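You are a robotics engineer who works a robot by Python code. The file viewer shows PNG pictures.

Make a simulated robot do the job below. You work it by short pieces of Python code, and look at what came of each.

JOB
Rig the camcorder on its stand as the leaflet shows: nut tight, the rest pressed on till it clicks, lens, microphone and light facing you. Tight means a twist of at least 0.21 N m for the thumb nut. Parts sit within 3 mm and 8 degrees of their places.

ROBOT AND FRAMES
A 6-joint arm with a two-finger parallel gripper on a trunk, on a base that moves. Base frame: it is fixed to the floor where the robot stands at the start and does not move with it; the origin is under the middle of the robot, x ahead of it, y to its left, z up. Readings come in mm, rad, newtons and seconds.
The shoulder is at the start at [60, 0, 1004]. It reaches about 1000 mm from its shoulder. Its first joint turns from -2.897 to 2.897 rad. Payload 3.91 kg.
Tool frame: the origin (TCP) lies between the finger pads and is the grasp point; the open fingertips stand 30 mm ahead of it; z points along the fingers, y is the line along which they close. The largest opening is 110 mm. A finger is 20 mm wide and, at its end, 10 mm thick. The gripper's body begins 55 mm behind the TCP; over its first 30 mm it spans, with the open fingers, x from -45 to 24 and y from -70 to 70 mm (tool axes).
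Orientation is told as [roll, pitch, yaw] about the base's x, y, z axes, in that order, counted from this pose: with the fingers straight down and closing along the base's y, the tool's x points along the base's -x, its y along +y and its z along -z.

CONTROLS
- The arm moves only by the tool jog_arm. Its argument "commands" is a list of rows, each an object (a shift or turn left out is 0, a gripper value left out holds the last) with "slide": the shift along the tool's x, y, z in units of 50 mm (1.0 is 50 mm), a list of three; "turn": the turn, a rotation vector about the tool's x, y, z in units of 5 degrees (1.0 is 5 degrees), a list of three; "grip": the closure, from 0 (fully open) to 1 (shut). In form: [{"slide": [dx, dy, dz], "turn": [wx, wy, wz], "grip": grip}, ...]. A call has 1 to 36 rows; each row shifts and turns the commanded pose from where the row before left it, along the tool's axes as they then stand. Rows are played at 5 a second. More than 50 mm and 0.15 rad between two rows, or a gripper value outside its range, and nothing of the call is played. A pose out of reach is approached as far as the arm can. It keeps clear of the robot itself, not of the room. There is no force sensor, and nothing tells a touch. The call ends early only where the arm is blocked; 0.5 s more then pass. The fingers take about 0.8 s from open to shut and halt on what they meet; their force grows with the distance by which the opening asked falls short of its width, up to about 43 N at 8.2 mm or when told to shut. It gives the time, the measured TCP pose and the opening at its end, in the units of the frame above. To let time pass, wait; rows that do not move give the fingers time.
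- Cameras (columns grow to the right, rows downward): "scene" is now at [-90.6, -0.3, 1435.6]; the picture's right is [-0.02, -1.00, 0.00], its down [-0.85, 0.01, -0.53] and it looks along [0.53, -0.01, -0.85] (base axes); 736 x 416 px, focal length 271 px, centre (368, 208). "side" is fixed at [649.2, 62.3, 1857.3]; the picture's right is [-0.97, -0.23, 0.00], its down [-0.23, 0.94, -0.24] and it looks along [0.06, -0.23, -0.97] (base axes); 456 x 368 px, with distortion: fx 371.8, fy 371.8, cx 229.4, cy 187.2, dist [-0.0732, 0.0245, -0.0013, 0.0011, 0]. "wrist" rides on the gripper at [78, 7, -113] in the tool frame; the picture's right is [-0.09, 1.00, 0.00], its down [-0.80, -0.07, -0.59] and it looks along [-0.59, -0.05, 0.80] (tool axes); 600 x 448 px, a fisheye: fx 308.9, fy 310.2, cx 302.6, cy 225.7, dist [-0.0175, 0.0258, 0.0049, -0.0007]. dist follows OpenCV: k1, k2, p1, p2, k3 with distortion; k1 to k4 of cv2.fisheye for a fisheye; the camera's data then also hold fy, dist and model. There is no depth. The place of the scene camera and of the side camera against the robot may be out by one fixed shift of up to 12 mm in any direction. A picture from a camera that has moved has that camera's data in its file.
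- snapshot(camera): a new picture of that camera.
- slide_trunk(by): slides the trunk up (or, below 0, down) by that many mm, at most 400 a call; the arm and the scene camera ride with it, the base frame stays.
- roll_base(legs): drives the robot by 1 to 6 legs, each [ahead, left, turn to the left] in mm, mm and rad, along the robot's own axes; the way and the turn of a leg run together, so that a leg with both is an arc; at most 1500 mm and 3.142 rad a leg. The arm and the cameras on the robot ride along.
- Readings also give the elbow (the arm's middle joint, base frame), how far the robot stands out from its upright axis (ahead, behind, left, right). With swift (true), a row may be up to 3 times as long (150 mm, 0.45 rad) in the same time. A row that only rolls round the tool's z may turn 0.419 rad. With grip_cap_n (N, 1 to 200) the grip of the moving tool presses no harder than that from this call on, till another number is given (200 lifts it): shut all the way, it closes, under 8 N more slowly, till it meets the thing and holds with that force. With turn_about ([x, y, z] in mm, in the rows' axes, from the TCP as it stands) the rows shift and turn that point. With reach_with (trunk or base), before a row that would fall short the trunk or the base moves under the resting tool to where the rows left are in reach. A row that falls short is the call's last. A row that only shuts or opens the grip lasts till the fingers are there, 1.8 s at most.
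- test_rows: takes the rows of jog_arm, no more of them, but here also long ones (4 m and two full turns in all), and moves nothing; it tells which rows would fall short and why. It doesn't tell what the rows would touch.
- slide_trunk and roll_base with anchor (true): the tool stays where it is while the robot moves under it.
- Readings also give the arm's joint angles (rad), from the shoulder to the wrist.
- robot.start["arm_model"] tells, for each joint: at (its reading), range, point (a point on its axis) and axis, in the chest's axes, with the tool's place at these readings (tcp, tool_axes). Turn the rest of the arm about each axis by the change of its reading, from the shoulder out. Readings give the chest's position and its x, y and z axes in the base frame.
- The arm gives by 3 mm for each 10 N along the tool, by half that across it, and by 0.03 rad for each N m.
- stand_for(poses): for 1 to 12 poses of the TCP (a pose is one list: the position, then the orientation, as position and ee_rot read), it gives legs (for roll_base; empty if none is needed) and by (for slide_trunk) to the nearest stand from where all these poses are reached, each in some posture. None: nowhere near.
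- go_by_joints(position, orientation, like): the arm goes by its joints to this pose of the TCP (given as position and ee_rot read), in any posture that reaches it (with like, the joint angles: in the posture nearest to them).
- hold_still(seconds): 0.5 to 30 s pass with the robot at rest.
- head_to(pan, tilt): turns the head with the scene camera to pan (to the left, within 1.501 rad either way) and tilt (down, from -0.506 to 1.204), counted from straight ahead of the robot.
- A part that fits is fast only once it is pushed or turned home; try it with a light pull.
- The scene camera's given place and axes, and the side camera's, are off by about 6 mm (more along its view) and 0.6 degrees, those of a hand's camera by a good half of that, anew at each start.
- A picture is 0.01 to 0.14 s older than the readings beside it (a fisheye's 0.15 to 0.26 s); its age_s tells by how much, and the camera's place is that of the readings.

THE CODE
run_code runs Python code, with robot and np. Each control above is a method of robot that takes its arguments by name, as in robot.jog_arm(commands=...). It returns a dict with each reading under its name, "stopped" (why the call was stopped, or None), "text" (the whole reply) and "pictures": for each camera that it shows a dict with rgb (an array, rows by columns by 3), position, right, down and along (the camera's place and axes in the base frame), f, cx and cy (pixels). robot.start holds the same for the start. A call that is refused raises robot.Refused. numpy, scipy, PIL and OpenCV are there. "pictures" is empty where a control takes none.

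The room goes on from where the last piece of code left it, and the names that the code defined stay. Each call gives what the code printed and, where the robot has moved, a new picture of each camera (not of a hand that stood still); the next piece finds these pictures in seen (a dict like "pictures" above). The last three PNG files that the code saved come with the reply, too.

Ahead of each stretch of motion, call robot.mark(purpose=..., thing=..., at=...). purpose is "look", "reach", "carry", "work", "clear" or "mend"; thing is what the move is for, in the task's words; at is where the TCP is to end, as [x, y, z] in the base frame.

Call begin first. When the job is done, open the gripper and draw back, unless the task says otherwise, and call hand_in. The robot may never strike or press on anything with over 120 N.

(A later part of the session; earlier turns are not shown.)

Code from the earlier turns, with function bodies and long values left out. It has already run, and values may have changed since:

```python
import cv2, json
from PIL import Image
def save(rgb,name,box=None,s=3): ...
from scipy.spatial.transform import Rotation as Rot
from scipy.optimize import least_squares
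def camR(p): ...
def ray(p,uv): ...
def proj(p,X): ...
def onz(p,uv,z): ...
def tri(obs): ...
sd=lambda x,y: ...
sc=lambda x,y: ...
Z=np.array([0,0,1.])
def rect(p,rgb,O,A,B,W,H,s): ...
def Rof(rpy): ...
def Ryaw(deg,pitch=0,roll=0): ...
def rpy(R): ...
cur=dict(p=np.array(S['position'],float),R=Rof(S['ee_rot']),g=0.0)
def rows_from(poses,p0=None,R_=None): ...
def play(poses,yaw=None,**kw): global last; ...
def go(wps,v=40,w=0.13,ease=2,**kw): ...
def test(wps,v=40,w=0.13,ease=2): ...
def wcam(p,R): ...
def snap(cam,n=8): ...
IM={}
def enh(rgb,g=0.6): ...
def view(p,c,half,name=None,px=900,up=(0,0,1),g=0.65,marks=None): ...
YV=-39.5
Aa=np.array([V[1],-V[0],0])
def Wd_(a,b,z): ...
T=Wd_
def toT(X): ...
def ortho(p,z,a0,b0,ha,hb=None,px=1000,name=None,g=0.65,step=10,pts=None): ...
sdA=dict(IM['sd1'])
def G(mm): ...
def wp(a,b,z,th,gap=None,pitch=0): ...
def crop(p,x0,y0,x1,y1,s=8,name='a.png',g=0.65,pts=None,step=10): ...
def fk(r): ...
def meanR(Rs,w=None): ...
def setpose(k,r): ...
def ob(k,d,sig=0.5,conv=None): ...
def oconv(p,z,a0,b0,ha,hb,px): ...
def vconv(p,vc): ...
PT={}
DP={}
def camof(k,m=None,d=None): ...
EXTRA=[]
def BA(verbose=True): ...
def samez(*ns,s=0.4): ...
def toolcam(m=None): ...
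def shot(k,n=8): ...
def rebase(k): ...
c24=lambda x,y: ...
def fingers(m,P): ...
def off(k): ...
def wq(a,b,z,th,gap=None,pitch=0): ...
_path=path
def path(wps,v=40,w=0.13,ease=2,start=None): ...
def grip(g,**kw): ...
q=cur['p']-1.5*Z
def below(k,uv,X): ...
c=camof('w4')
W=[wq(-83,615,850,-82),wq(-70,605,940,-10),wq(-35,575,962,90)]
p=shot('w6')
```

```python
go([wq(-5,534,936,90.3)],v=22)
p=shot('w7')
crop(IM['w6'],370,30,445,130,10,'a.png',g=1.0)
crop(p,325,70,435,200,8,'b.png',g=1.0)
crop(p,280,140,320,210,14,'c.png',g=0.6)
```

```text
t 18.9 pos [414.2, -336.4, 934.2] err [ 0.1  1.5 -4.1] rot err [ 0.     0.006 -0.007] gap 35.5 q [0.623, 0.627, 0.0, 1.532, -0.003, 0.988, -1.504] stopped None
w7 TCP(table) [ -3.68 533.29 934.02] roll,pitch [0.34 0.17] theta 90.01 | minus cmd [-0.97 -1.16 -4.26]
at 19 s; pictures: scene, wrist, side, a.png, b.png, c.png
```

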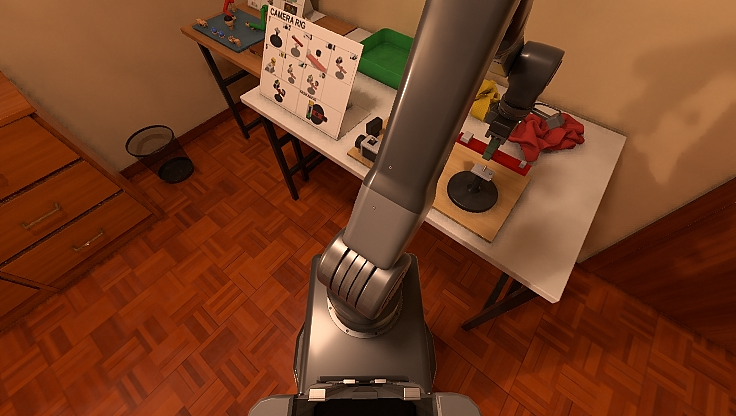

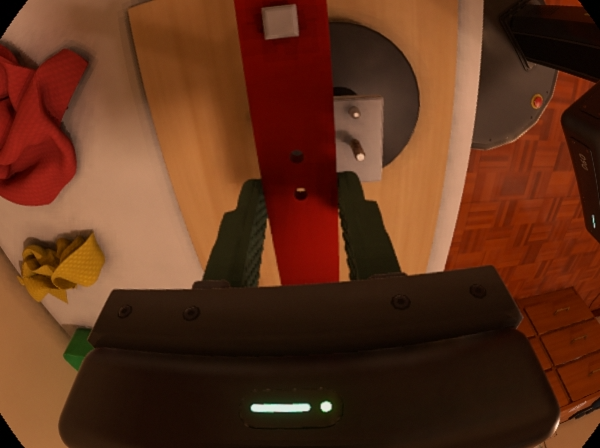

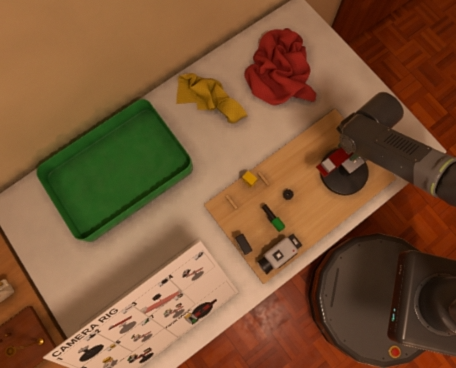

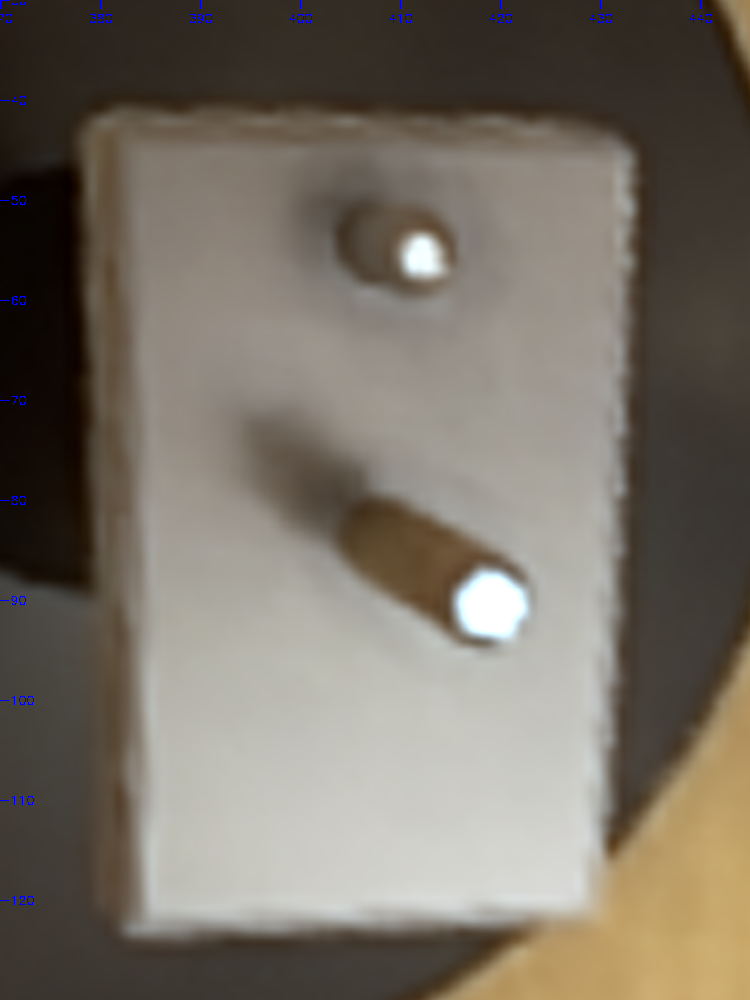

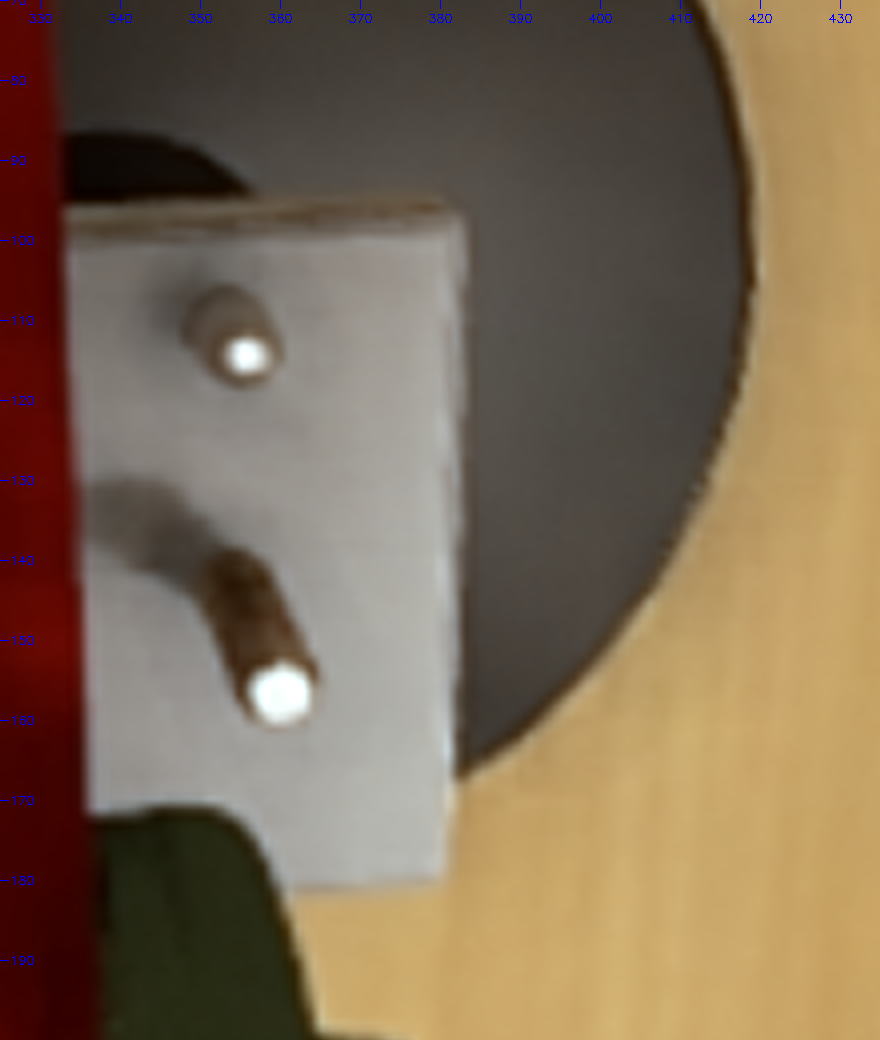

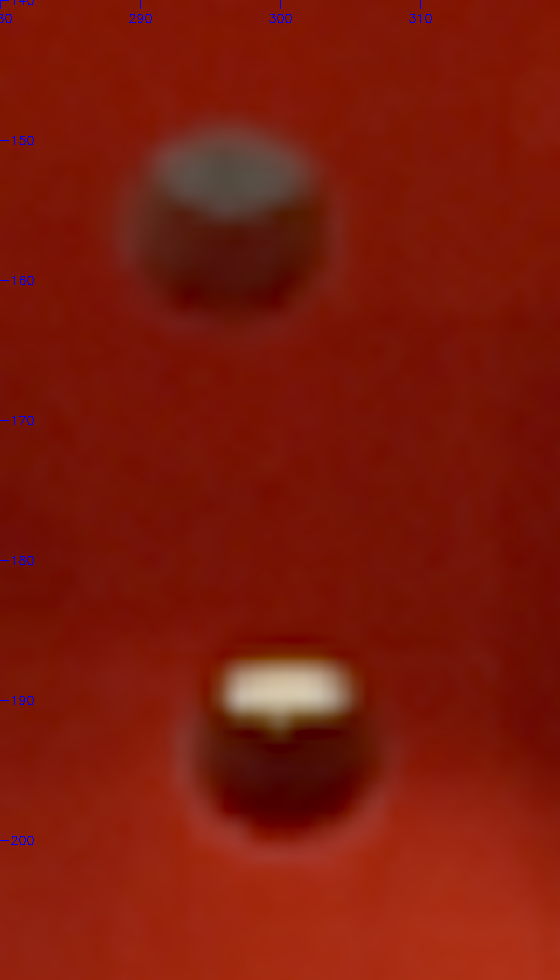

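```python
def blob(p,uv,r=6,ch=2,dark=False,fr=0.5):
    x,y=int(round(uv[0])),int(round(uv[1]));P=p['rgb'][y-r:y+r+1,x-r:x+r+1]
    P=ch(P) if callable(ch) else P[...,ch]
    if dark:P=-P
    lo=np.percentile(P,20);hi=P.max();Wt=np.clip((P-lo)/(hi-lo)-fr+.25,0,.5)
    Y,X=np.mgrid[y-r:y+r+1,x-r:x+r+1];return np.array([(Wt*X).sum(),(Wt*Y).sum()])/Wt.sum()
print(blob(IM['w6'],(419,90.5)),blob(IM['w6'],(412,55.6),4),blob(IM['w7'],(360,156.6)),blob(IM['w7'],(355.7,114.4),4))
ob('w6',dict(stud=(419.1,90.5),pin=(412.2,55.6)),0.25);ob('w6',dict(studb=(407.8,84),pinb=(407.5,54.3),pFR=(433,44.3),pFL=(429.7,121.6)),0.6)
ob('w7',dict(stud=(360.0,156.6),pin=(355.75,114.4)),0.25);ob('w7',dict(studb=(354.2,142.9),pinb=(352.8,110.1),pFR=(383,97.8),pFL=(380.8,180)),0.6)
ob('sd1',dict(studb=proj(camof('sd1'),T(9.2,500.5,872))),0.5);ob('sc1',dict(studb=proj(camof('sc1'),T(9.2,502,872))),0.6)
red=lambda P:P[...,0]-1.5*P[...,1]
es={k:blob(IM[k],uv,5,red) for k,uv in dict(w2=(54,129),w6=(543,89),w7=(536.5,101.5)).items()};print(es)
for k,uv in es.items(): ob(k,dict(estop=uv),0.6)
crop(IM['w7'],110,0,170,40,10,'a.png');crop(IM['w6'],395,240,455,280,10,'b.png')
def vert(a,b,s=0.2): return lambda m,P:(P[a]-P[b])[:2]/s
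EXTRA+=[vert('stud','studb'),vert('pin','pinb'),samez('studb','pinb','pFR','pFL')]
BA(['stud','studb','pin','pinb','pFR','pFL','nut','cenh','estop'])
```

```text
[419.48   91.021] [412.274  55.913] [360.638 157.844] [356.162 114.584]
{'w2': array([ 53.603, 129.43 ]), 'w6': array([544.468,  88.68 ]), 'w7': array([537.648, 100.799])}
cost 33.2 n 87 mount [0.815 0.092 1.144] [-0.376  0.082  0.107] sd [0.442 0.262 0.401] [0.069 0.155 0.09 ]
sc1 [-5.3  0.9  8.1] [-0.31 -0.17  0.14] []
sd1 [-3.5  2.3  3.4] [-0.04  0.13  0.07] []
w0 [-0.2 -0.5  0. ] [-0.02  0.02 -0.06] []
w1 [ 0.3  0.3 -0.2] [ 0.05 -0.06  0.06] []
w2 [ 0.  -0.6 -0.3] [-0.02  0.01 -0.01] []
w3 [0.2 1.7 1.5] [ 0.04 -0.01 -0.  ] []
w4 [-0.2 -0.  -0.5] [-0.01  0.    0.01] []
w6 [-0.4  0.  -0. ] [-0.   -0.01 -0.03] []
w7 [ 0.3 -0.2  0.1] [-0.01  0.01  0.03] []
   cenh [-84.4 615.5 782.1] sd [0.5 0.6 1. ]
  estop [ -99.5 -197.6  253.7] sd [ 9.3  7.9 12.3]
    nut [-175.3  545.7  792.7] sd [0.4 0.5 0.8]
    pFL [-20.1 483.1 873.6] sd [0.5 1.  1.6]
    pFR [ 34.1 482.9 873.6] sd [0.6 0.7 1.6]
    pin [ 26.9 500.5 882.1] sd [0.4 0.6 1.6]
   pinb [ 27.  500.6 873.5] sd [0.5 0.6 1.6]
   stud [  6.9 500.6 894.9] sd [0.4 0.7 1.4]
  studb [  6.8 500.5 873.7] sd [0.4 0.7 1.5]
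at 19 s; pictures: a.png, b.png
```

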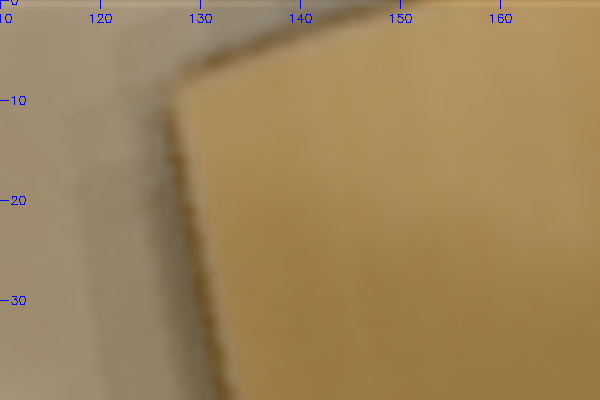

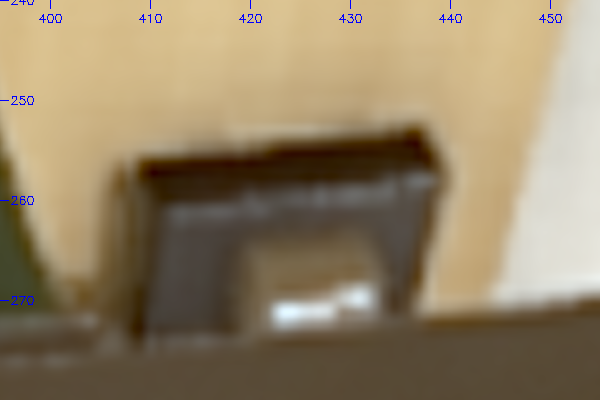

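```python
ob('w7',dict(bBR=(127.3,8.2)),0.6);ob('w6',dict(shB=(410.5,261.8),shF=(438.5,258)),0.8);ob('w2',dict(shF=(75.9,59),shB=(111.3,44)),0.6)
EXTRA+=[lambda m,P:(np.linalg.norm(P['studb']-P['pinb'])-np.linalg.norm(P['cenh']-P['pinh']))/0.25]
BA(['stud','studb','pin','pinb','pFR','pFL','nut','cenh','bBR','shB','shF'])
c=camof('w4'); hC=c['TR'].T@(PT['cenh']-c['TP']);hP=c['TR'].T@(PT['pinh']-c['TP']);hS=c['TR'].T@(PT['speg']-c['TP']);print(hC,hP,hS)
c=camof('w7');print(toT(c['TP']),np.degrees(rpy(c['TR']))-[0,0,YV]); print('hole now',toT(c['TP']+c['TR']@hC),toT(c['TP']+c['TR']@hP),toT(c['TP']+c['TR']@hS))
def corr(k,Pd,Rd):
    """command that should bring the true pose to Pd,Rd, given picture k"""
    c=camof(k);pc,Rc=IM[k]['cmd']; return pc+(Pd-c['TP']), Rd@c['TR'].T@Rc
def wr(P,R,gap=None):
    e=np.degrees(rpy(R))[::-1].copy(); e[0]+=360*np.round((cur['yaw']-e[0])/360); return (P,tuple(e),None if gap is None else G(gap))
Rd=Ryaw(YV+90.0); Pd=PT['stud']-Rd@hC; Pd[2]=PT['stud'][2]+hC[2]+8+5
print(toT(Pd))
go([wr(*corr('w7',Pd,Rd))],v=14)
p=shot('w8'); save(enh(p['rgb']),'a.png',None,2.4)
crop(p,280,140,320,210,14,'c.png',g=0.6,pts=proj(camof('w8'),[PT['stud'],PT['pin']]))
```

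```text
cost 35.3 n 92 mount [0.888 0.067 1.079] [-0.384  0.076  0.094] sd [0.414 0.261 0.389] [0.069 0.14  0.089]
sc1 [-5.1 -0.7  5.9] [-0.31 -0.26  0.26] []
sd1 [-5.3  1.5  2.9] [0.01 0.05 0.17] []
w0 [-0.2 -0.5  0. ] [-0.03  0.01 -0.05] []
w1 [ 0.3  0.3 -0.2] [ 0.04 -0.06  0.07] []
w2 [ 0.1 -0.6 -0.4] [-0.02  0.01 -0.01] []
w3 [0.3 1.8 1.5] [ 0.05 -0.01 -0.  ] []
w4 [-0.2  0.  -0.5] [-0.01  0.    0.01] []
w6 [-0.5  0.   0. ] [ 0.01 -0.01 -0.01] []
w7 [ 0.1 -0.2  0.1] [-0.02  0.02  0.  ] []
    bBR [127.1 673.6 774.6] sd [0.8 1.  1.3]
   cenh [-84.7 615.6 782.4] sd [0.4 0.6 1. ]
    nut [-175.4  545.8  792.9] sd [0.4 0.4 0.8]
    pFL [-20.1 483.  873.4] sd [0.5 0.9 1.5]
    pFR [ 34.2 482.7 873.5] sd [0.6 0.7 1.5]
    pin [ 27.  500.3 881.9] sd [0.4 0.6 1.6]
   pinb [ 27.  500.4 873.3] sd [0.4 0.6 1.5]
    shB [-236.6  448.8  788.5] sd [0.9 1.2 1.9]
    shF [-235.5  408.3  788.6] sd [1.1 1.4 1.8]
   stud [  6.9 500.4 894.8] sd [0.4 0.6 1.3]
  studb [  6.9 500.4 873.6] sd [0.4 0.6 1.4]
[ 2.11  -0.159 18.92 ] [22.268 -0.191 18.915] [82.538 -0.031  6.051]
[ -3.595 533.504 934.087] [ 0.346  0.202 90.011]
hole now [ -1.418 533.549 915.175] [ 18.739 533.586 915.25 ] [ 78.964 533.515 928.327]
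[  4.807 500.226 926.686]
t 20.3 pos [385.5, -322.2, 927.4] err [ 2.4  1.  -3.5] rot err [ 0.004  0.006 -0.006] gap 35.5 q [0.637, 0.581, 0.0, 1.637, 0.003, 0.923, -1.52] stopped None
w8 TCP(table) [  3.69 501.93 927.48] roll,pitch [ 0.05 -0.19] theta 89.99 | minus cmd [-2.    0.76 -3.4 ]
at 20 s; pictures: scene, wrist, side, a.png, c.png
```

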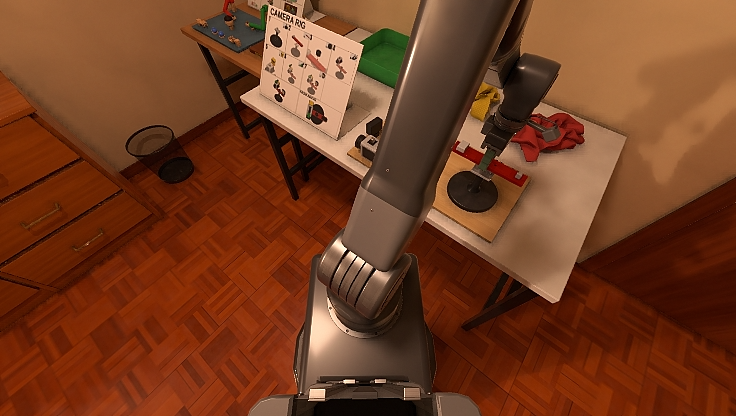

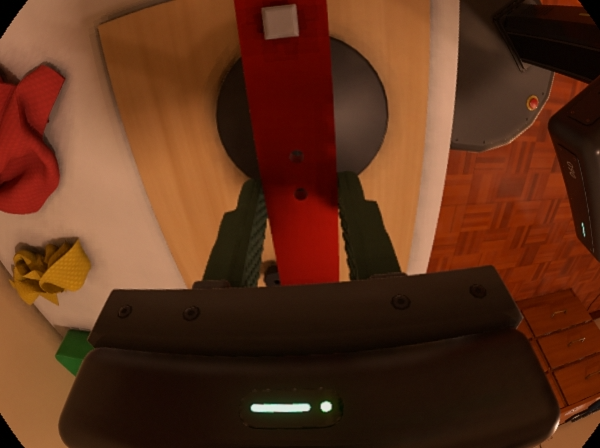

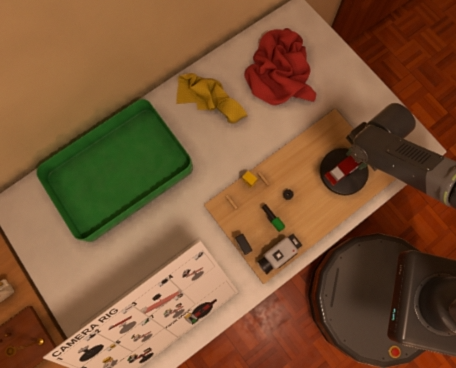

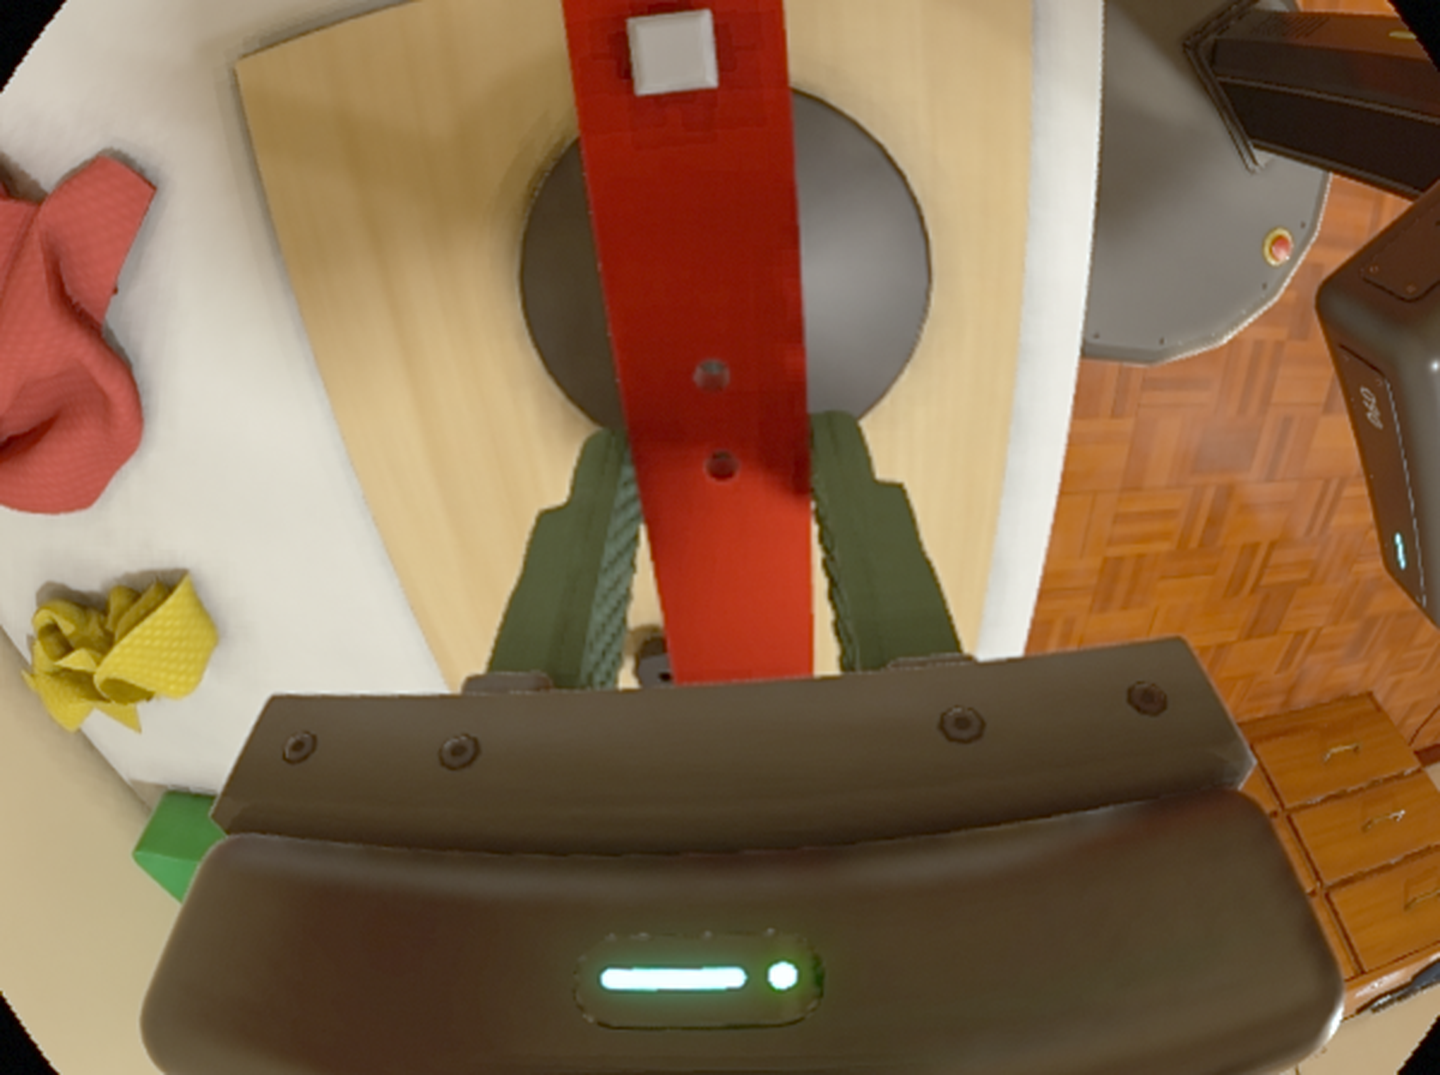

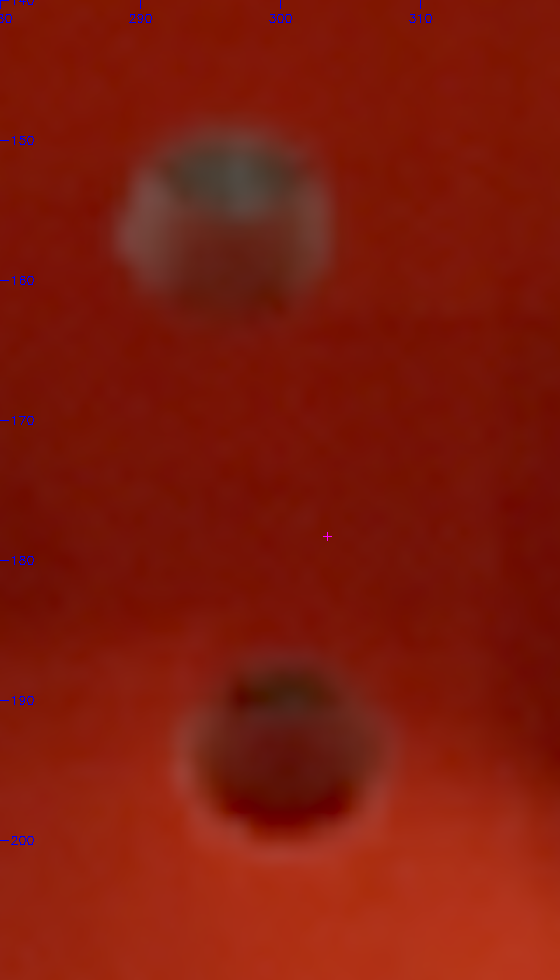

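```python
from scipy.ndimage import map_coordinates, gaussian_filter
def edge_pts(k,pts,nrm,R=5,f=lambda im:im[...,0],sign=1,thr=12):
    g=gaussian_filter(f(IM[k]['rgb']).astype(float),0.6);out=[]
    t=np.arange(-R,R+.01,.1)
    for q,n in zip(pts,nrm):
        if not(8<q[0]<592 and 6<q[1]<440): continue
        v=map_coordinates(g,[q[1]+t*n[1],q[0]+t*n[0]],order=3,prefilter=False);d=sign*np.gradient(v,.1);i=d.argmax()
        if d[i]>thr and 5<i<len(t)-6: out.append(q+t[i]*n)
    return np.array(out)
def disc_edges(k,ok):
    c=camof(k);an=np.radians(np.arange(0,360,5));D=np.c_[np.cos(an),np.sin(an),0*an]
    C=np.r_[PT['stud'][:2],783];q=proj(c,C+70*D);n=proj(c,C+71*D)-q;n/=np.linalg.norm(n,axis=1)[:,None]
    m=np.array([ok(*x) for x in q]);return edge_pts(k,q[m],n[m],7)
barfree=lambda x,y:(x<232+y*0.14-5 or x>345) and y<163
DE={'w8':disc_edges('w8',barfree),'w7':disc_edges('w7',lambda x,y:x>345 and (y<150)),'w6':disc_edges('w6',lambda x,y:x>345 and not(x>420 and y>105)),
    'w2':disc_edges('w2',lambda x,y:(x<180 and y<265) or (x>255 and y<275)),'w3':disc_edges('w3',lambda x,y:(x<185 and y<275))}
def discres(c,E,C,R,z0,z1):
    d=ray(c,E).reshape(-1,3);o=c['position'];r=[]
    for z in (z0,z1): r.append(np.linalg.norm((o+d*((z-o[2])/d[:,2])[:,None])[:,:2]-C[:2],axis=1))
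    return np.minimum(*r)-R
s=least_squares(lambda x:np.concatenate([discres(camof(k),E,x[:2],x[2],775,x[3]) for k,E in DE.items()]),np.r_[PT['stud'][:2],70,785],loss='soft_l1',f_scale=.4);print(toT(np.r_[s.x[:2],0]),s.x[2:]);DR=s.x[2:]
for k,E in DE.items():
    s=least_squares(lambda x:discres(camof(k),E,x,DR[0],775,DR[1]),PT['stud'][:2],loss='soft_l1',f_scale=.3);print(k,len(E),toT(np.r_[s.x,0]),np.std(s.fun).round(2))
crop(IM['w8'],205,25,400,195,6,'a.png',pts=DE['w8'])
Image.fromarray(np.hstack([crop(IM['w8'],85,10,125,50,10,None,pts=proj(camof('w8'),PT['bBR'])),crop(IM['w8'],255,250,295,290,10,None,g=.4,pts=proj(camof('w8'),PT['nut']))])).save('b.png')
```

```text
[  7.235 500.397   0.   ] [ 73.111 789.02 ]
w8 31 [  7.262 500.495   0.   ] 0.12
w7 22 [  7.565 500.479   0.   ] 0.13
w6 32 [  7.079 500.477   0.   ] 0.2
w2 21 [  7.713 499.79    0.   ] 0.27
w3 11 [  6.67  501.343   0.   ] 0.19
at 20 s; pictures: a.png, b.png
```

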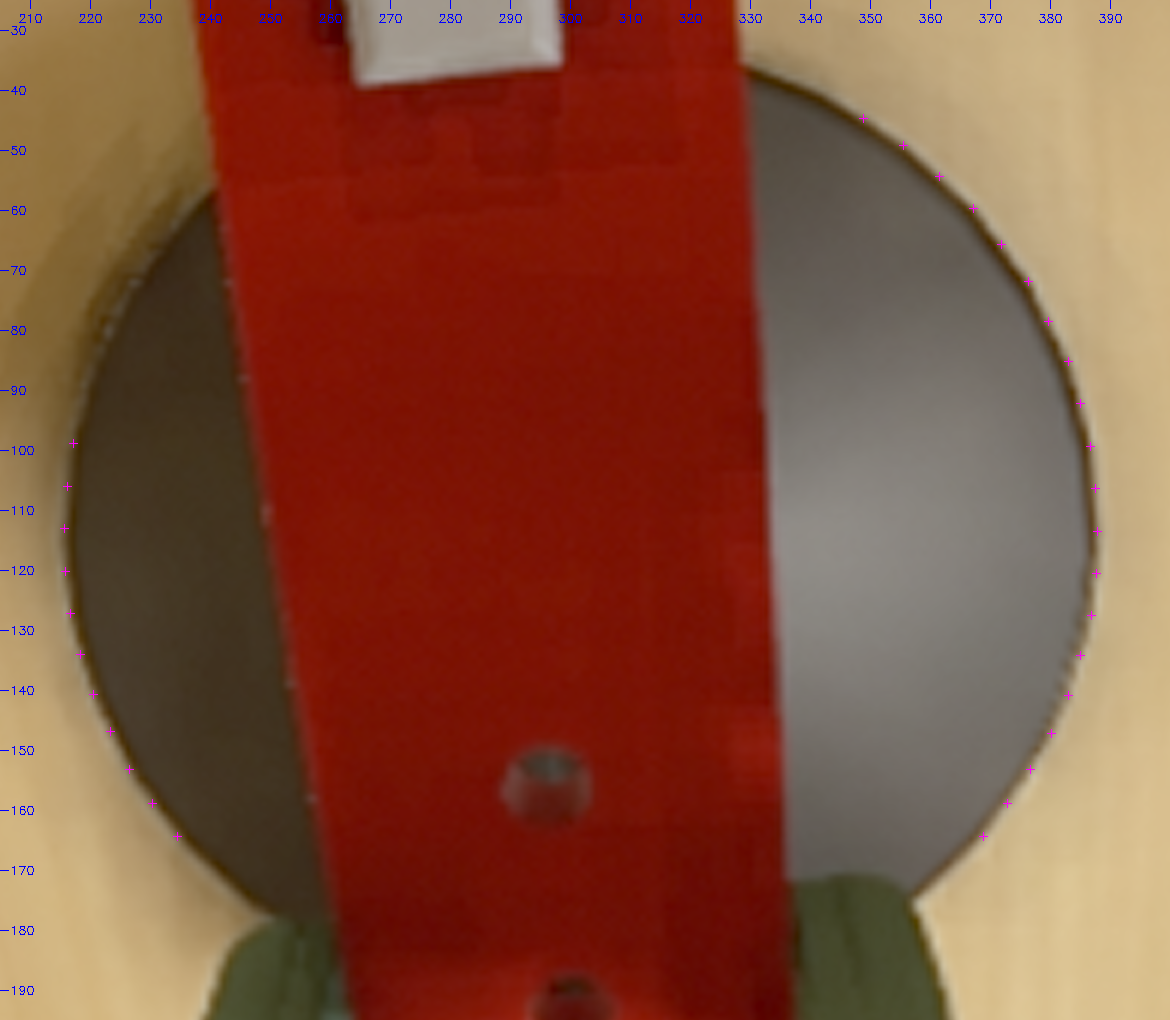

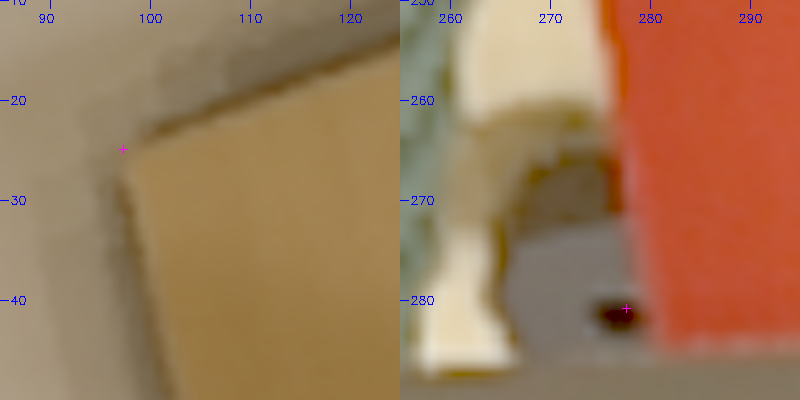

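```python
ob('w8',dict(bBR=(97.4,24.9),nut=(276.9,281.5),estop=blob(IM['w8'],(532.5,102.5),5,red)),0.6)
STUD=T(7.0,500.45,894.8)
Rd=Ryaw(YV+89.9); Pd=STUD-Rd@hC; Pd[2]=925
go([wr(*corr('w8',Pd,Rd))],v=5,ease=1)
p=shot('w9');c=camof('w9');print('hole',toT(c['TP']+c['TR']@(hC+[0,0,8])))
def disccheck(k,ok):
    E=disc_edges(k,ok);s=least_squares(lambda x:discres(camof(k),E,x,DR[0],775,DR[1]),PT['stud'][:2],loss='soft_l1',f_scale=.3);print('disc',k,len(E),toT(np.r_[s.x,0]),np.std(s.fun).round(2));return np.r_[s.x,0]
disccheck('w9',barfree)
crop(p,280,140,320,210,14,'c.png',g=0.5,pts=proj(camof('w9'),[PT['stud'],PT['pin']]))
```

```text
t 21.0 pos [382.1, -321.8, 925.4] err [ 1.   1.3 -3. ] rot err [ 0.001  0.005 -0.003] gap 35.5 q [0.639, 0.581, 0.0, 1.649, -0.005, 0.908, -1.517] stopped None
w9 TCP(table) [  5.81 499.46 925.12] roll,pitch [-0.14  0.15] theta 90.03 | minus cmd [-1.09 -0.07 -3.28]
hole [  7.986 499.683 898.208]
disc w9 29 [  8.53  500.142   0.   ] 0.13
at 21 s; pictures: scene, wrist, side, c.png
```

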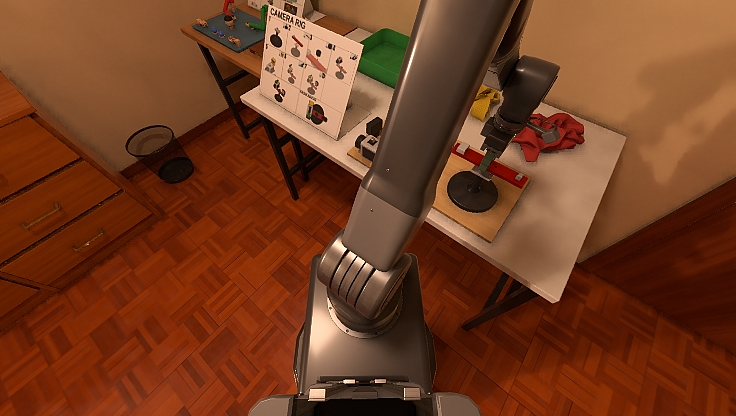

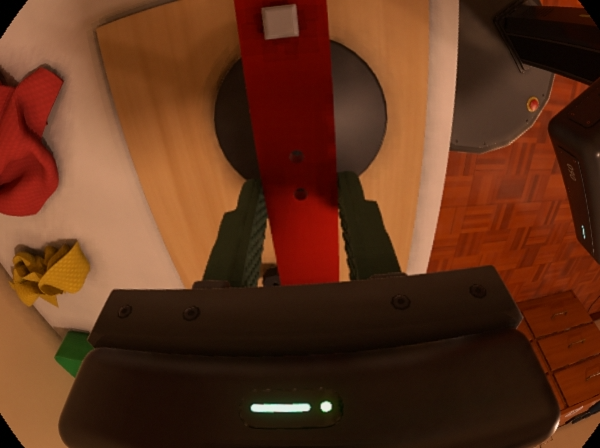

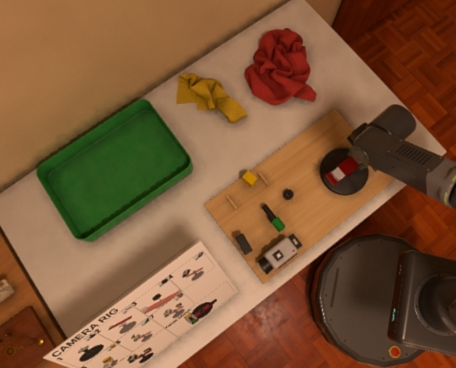

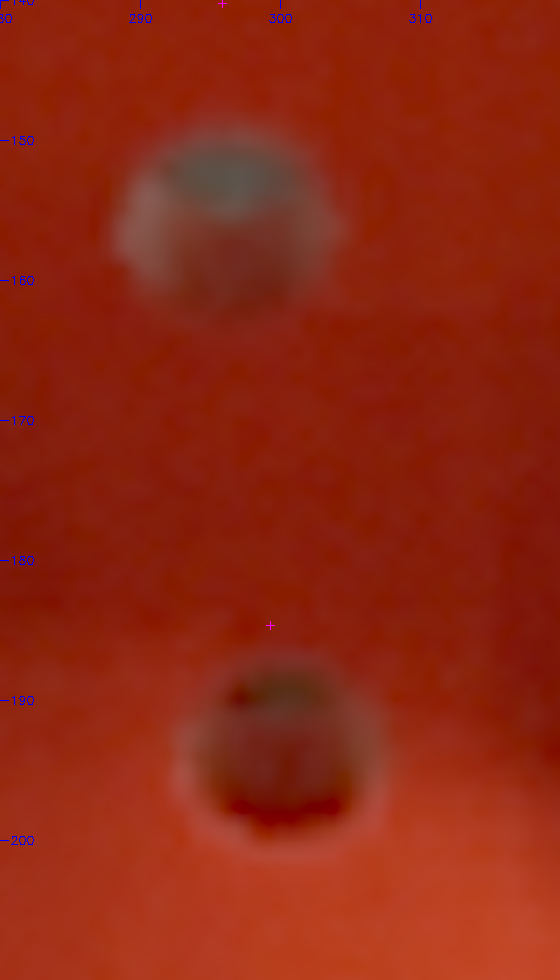

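```python
def nudge(da=0,db=0,dz=0,dth=0,v=8,ease=1,gap=None,w=0.13,**kw):
    R=Rot.from_rotvec([0,0,np.radians(dth)]).as_matrix()@cur['R']
    e=np.degrees(rpy(R))[::-1].copy(); e[0]+=360*np.round((cur['yaw']+dth-e[0])/360)
    return go([(cur['p']+T(da,db,dz),tuple(e),None if gap is None else G(gap))],v=v,w=w,ease=ease,**kw)
nudge(0,0.3,-12,v=4)
p=shot('w10');c=camof('w10');print('hole',toT(c['TP']+c['TR']@(hC+[0,0,8])))
crop(p,270,130,330,215,12,'c.png',g=0.6,pts=proj(camof('w10'),[PT['stud'],PT['pin']]))
```

```text
t 22.2 pos [381.5, -321.3, 922.6] err [0.2 2.  6.2] rot err [-0.     0.006 -0.003] gap 35.5 q [0.637, 0.588, 0.0, 1.649, -0.007, 0.901, -1.517] stopped None
w10 TCP(table) [  5.52 498.66 922.62] roll,pitch [-0.21  0.27] theta 90.11 | minus cmd [-1.37 -1.18  6.21]
hole [  7.752 498.917 895.707]
at 22 s; pictures: scene, wrist, side, c.png
```

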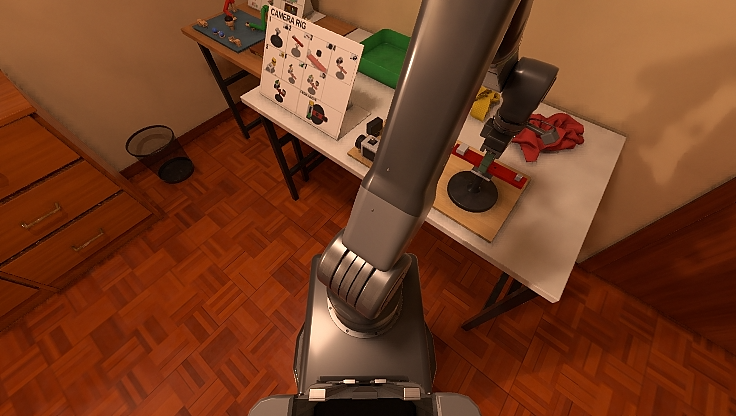

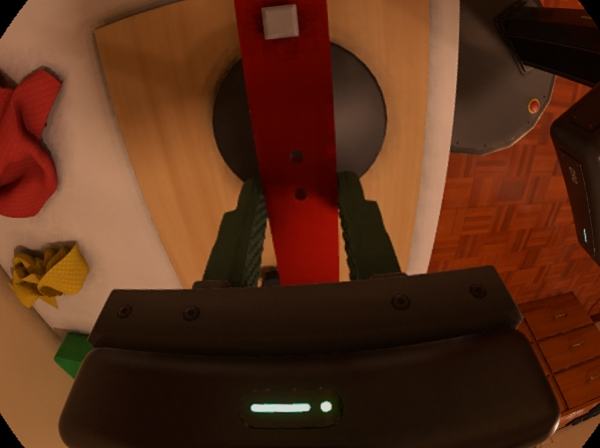

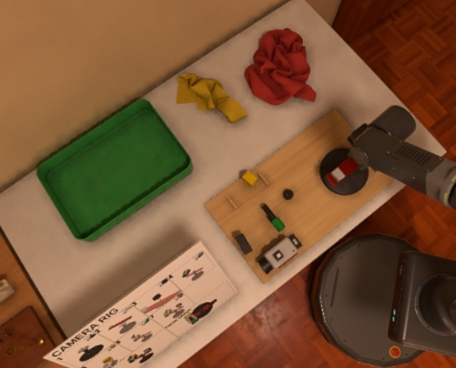

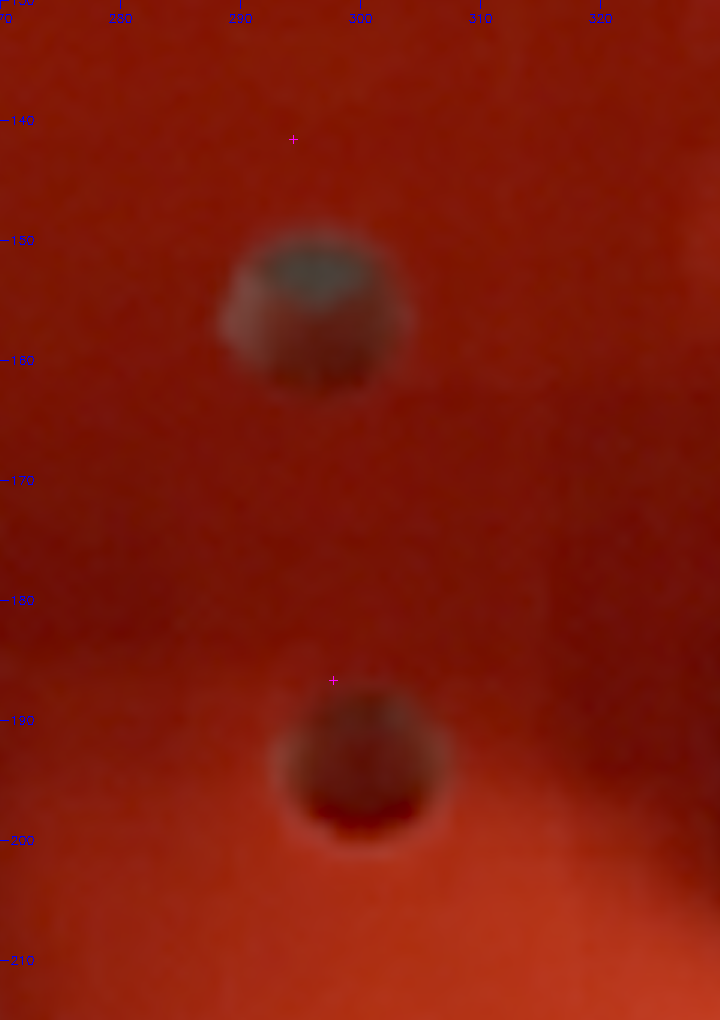

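```python
disccheck('w10',barfree)
bg=np.zeros((448,600),bool);Yg,Xg=np.mgrid[:448,:600]
RAD=np.hypot(Xg-300,Yg-224)
def gray(k): return np.clip(IM[k]['rgb']@[.5,.35,.15]*1.5,0,255).astype(np.uint8)
def ties(k1,k2,mask,z=None,n=80):
    """features of k1 tracked into k2, starting from the predicted place"""
    g1,g2=gray(k1),gray(k2);f=cv2.goodFeaturesToTrack(g1,n,0.02,12,mask=mask.astype(np.uint8),blockSize=5).reshape(-1,2)
    o,st,er=cv2.calcOpticalFlowPyrLK(g1,g2,f,None,winSize=(15,15),maxLevel=3)
    b,st2,_=cv2.calcOpticalFlowPyrLK(g2,g1,o,None,winSize=(15,15),maxLevel=3)
    ok=(st.ravel()>0)&(np.linalg.norm(b-f,axis=1)<.2);return f[ok],o[ok]
mfloor=(Xg>465)&(Xg<545)&(Yg>160)&(Yg<255)
mcloth=(Xg<95)&(Yg>60)&(Yg<300)&(RAD<330)
for k in ['w9','w10']:
    f1,o1=ties('w8',k,mfloor);f2,o2=ties('w8',k,mcloth)
    c8=camof('w8');X=np.r_[onz(c8,f1,0),onz(c8,f2,785)];o=np.r_[o1,o2];E=disc_edges(k,barfree);C8=disccheck('w8',barfree)
    def rs(d):
        c=camof(k,None,d);return np.r_[(proj(c,X)-o).ravel()/.3,discres(c,E,C8,DR[0],775,DR[1])/.2,d/[.5,.5,.5,.0015,.0015,.0015]]
    s=least_squares(rs,np.zeros(6),loss='soft_l1',x_scale='jac');c=camof(k,None,s.x);print(k,len(X),s.x,'hole',toT(c['TP']+c['TR']@(hC+[0,0,8])),np.degrees(rpy(c['TR'])))
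crop(IM['w10'],285,180,315,207,30,'c.png',g=0.45)
```

```text
disc w10 28 [  6.917 500.522   0.   ] 0.12
disc w8 31 [  7.262 500.495   0.   ] 0.12
w9 69 [ 1.059  0.269  0.13   0.003 -0.    -0.001] hole [  7.038 500.278 898.332] [-0.032  0.008 50.477]
disc w8 31 [  7.262 500.495   0.   ] 0.12
w10 66 [-0.237 -0.322 -0.192  0.001 -0.    -0.001] hole [  8.132 498.931 895.514] [-0.2    0.226 50.525]
at 22 s; pictures: c.png
```

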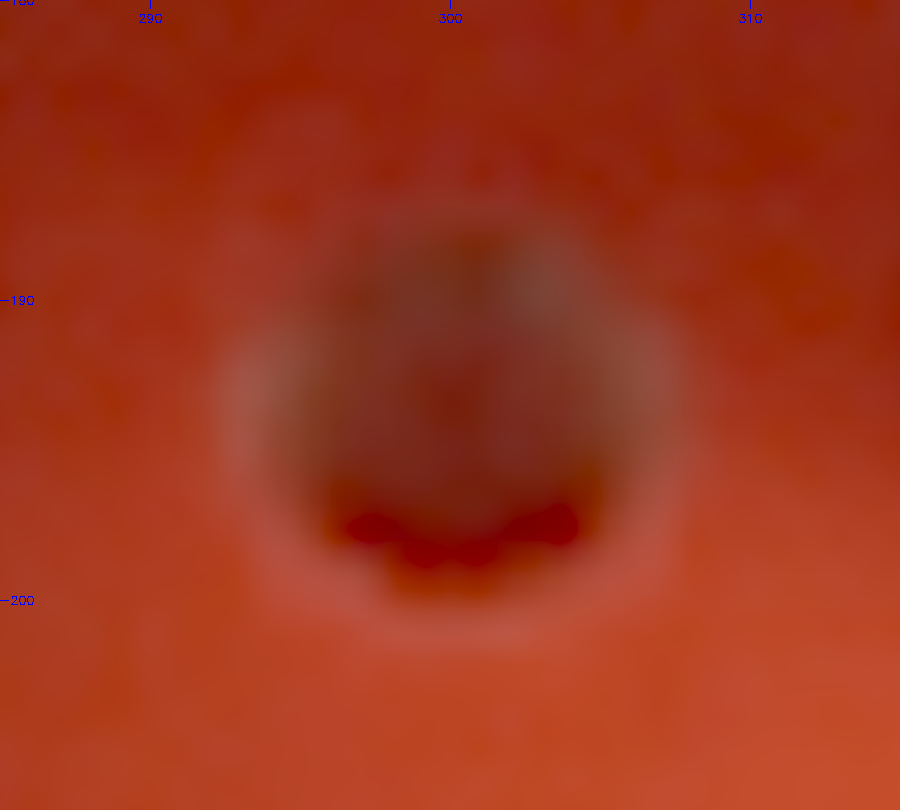

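```python
def refine(k,ref,okdisc,masks,C=None):
    cr=camof(ref);X=[];o=[]
    for m,z in masks:
        f,q=ties(ref,k,m);X.append(onz(cr,f,z));o.append(q)
    X=np.concatenate(X);o=np.concatenate(o);E=disc_edges(k,okdisc) if okdisc else None
    def rs(d):
        c=camof(k,None,d);r=[(proj(c,X)-o).ravel()/.3,d/[.5,.5,.5,.0015,.0015,.0015]]
        if E is not None: r.append(discres(c,E,C,DR[0],775,DR[1])/.2)
        return np.concatenate(r)
    s=least_squares(rs,np.zeros(6),loss='soft_l1',x_scale='jac');DP[k]=s.x;return camof(k)
def holeat(k):
    c=refine(k,'w8',barfree,[(mfloor,0),(mcloth,785)],C8);print('hole',toT(c['TP']+c['TR']@(hC+[0,0,8])),np.degrees(rpy(c['TR']))-[0,0,YV])
robot.mark(purpose='mend',thing='bar',at=T(4.9,500.3,920).tolist())
nudge(-0.5,1.0,7.5,v=5)
p=shot('w11');holeat('w11')
crop(p,285,180,315,207,30,'c.png',g=0.45)
```

```text
t 23.2 pos [384.4, -322.1, 922.5] err [ 2.   1.4 -1.4] rot err [ 0.001  0.005 -0.003] gap 35.5 q [0.637, 0.588, 0.0, 1.644, -0.005, 0.904, -1.517] stopped None
w11 TCP(table) [  5.21 501.86 922.28] roll,pitch [-0.19  0.16] theta 90.06 | minus cmd [-1.18  1.03 -1.62]
hole [  7.992 499.82  895.557] [-0.017  0.28  89.987]
at 23 s; pictures: scene, wrist, side, c.png
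```

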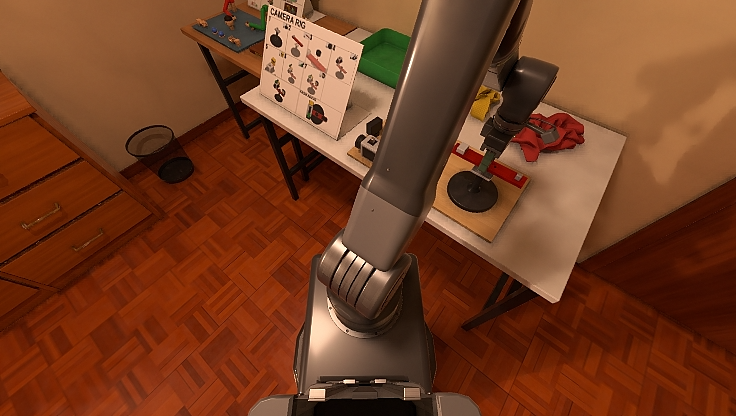

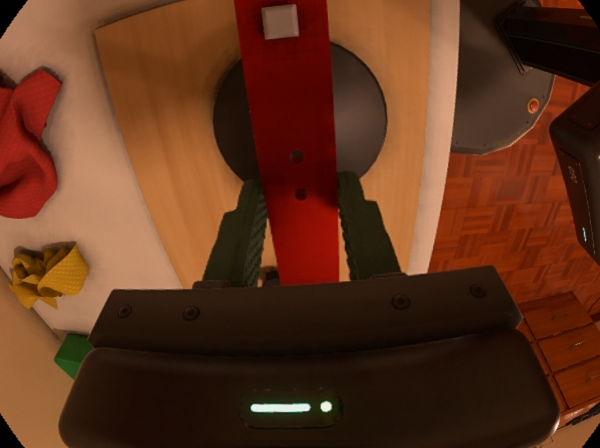

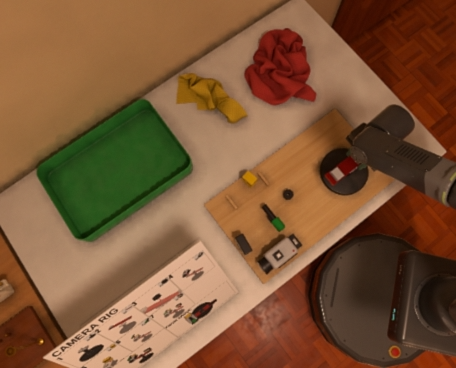

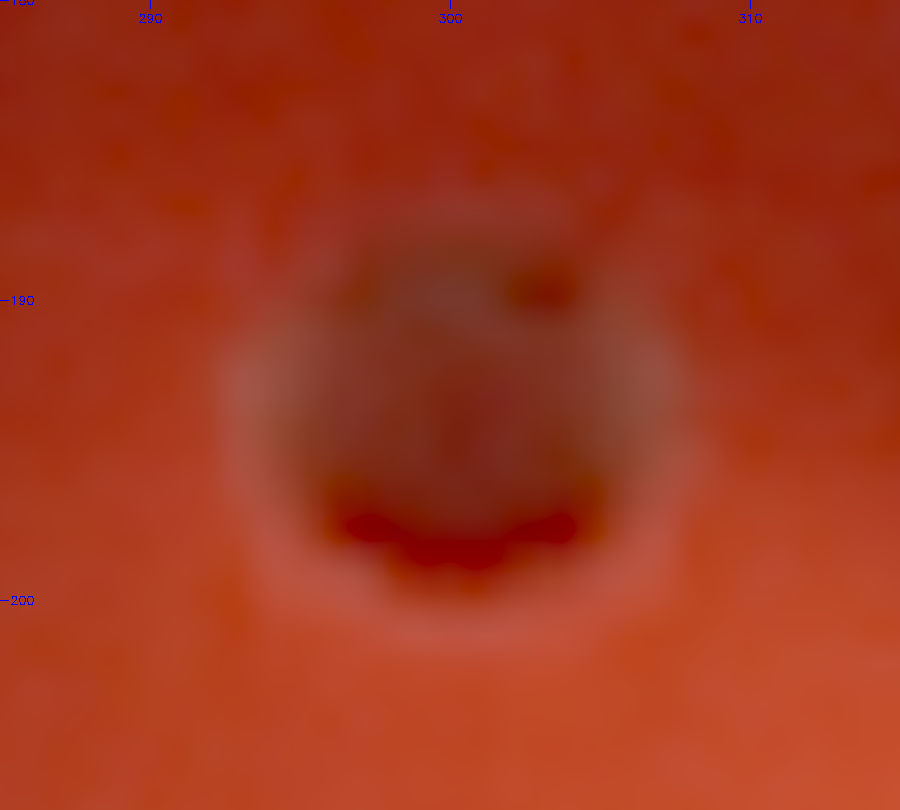

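```python
nudge(-1.3,0.8,-0.5,v=1.2)
p=shot('w12');holeat('w12')
crop(p,285,180,315,207,30,'c.png',g=0.45)
```

```text
t 23.9 pos [384.4, -322.0, 922.5] err [ 0.6  1.  -0.9] rot err [-0.003  0.006 -0.004] gap 35.5 q [0.635, 0.59, 0.0, 1.644, -0.007, 0.902, -1.513] stopped None
w12 TCP(table) [  5.07 501.9  922.14] roll,pitch [-0.25  0.29] theta 90.01 | minus cmd [-0.02  0.26 -1.26]
hole [  7.136 501.821 895.005] [-0.085  0.281 89.963]
at 24 s; pictures: scene, wrist, side, c.png
```

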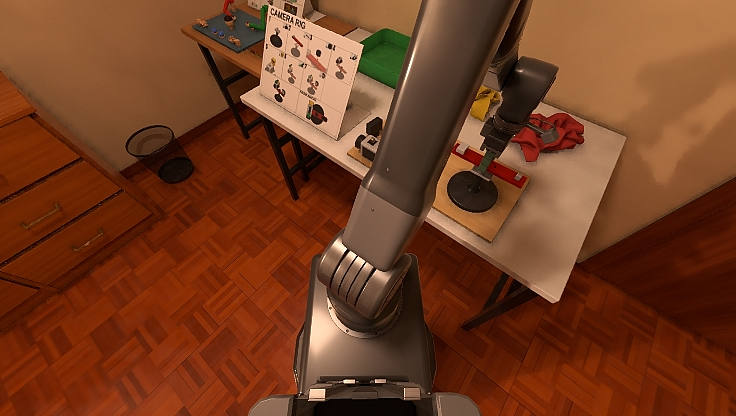

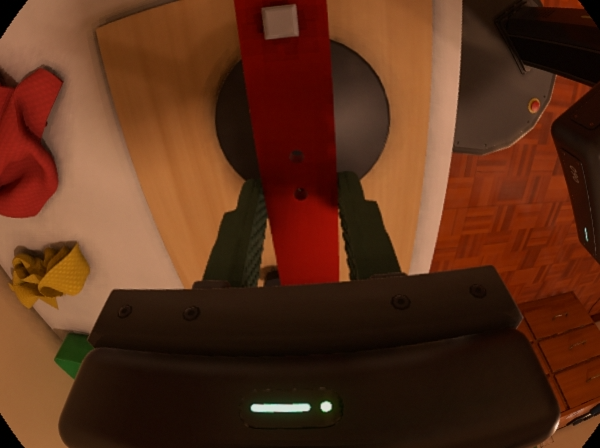

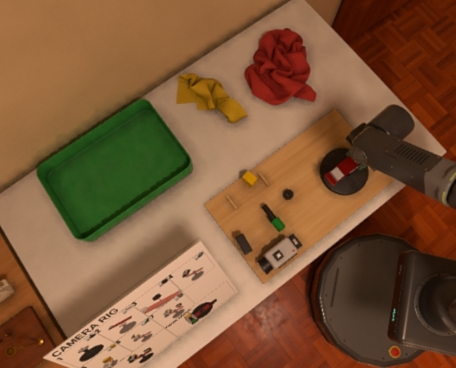

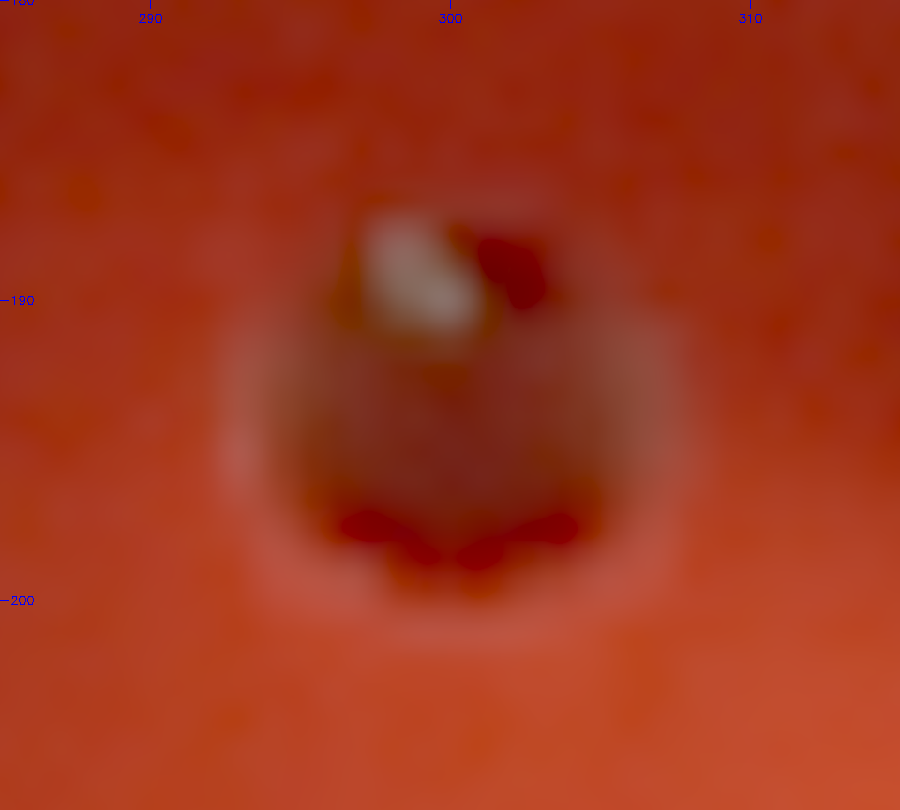

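```python
p0=cur['p'].copy()
play([(p0+T(0.3,-0.35*i,-2),cur['R'],None) for i in range(1,7)])
p=shot('w13');holeat('w13')
crop(p,285,180,315,207,30,'c.png',g=0.45)
```

```text
t 25.2 pos [383.7, -320.2, 919.5] err [ 1.7  1.7 -1.9] rot err [-0.001  0.003 -0.002] gap 35.5 q [0.634, 0.592, 0.0, 1.655, -0.005, 0.89, -1.513] stopped None
w13 TCP(table) [  3.82 500.   918.61] roll,pitch [-0.26  0.16] theta 90.08 | minus cmd [-1.58  0.47 -2.79]
hole [  5.993 500.431 891.213] [-0.084  0.279 89.97 ]
at 25 s; pictures: scene, wrist, side, c.png
```

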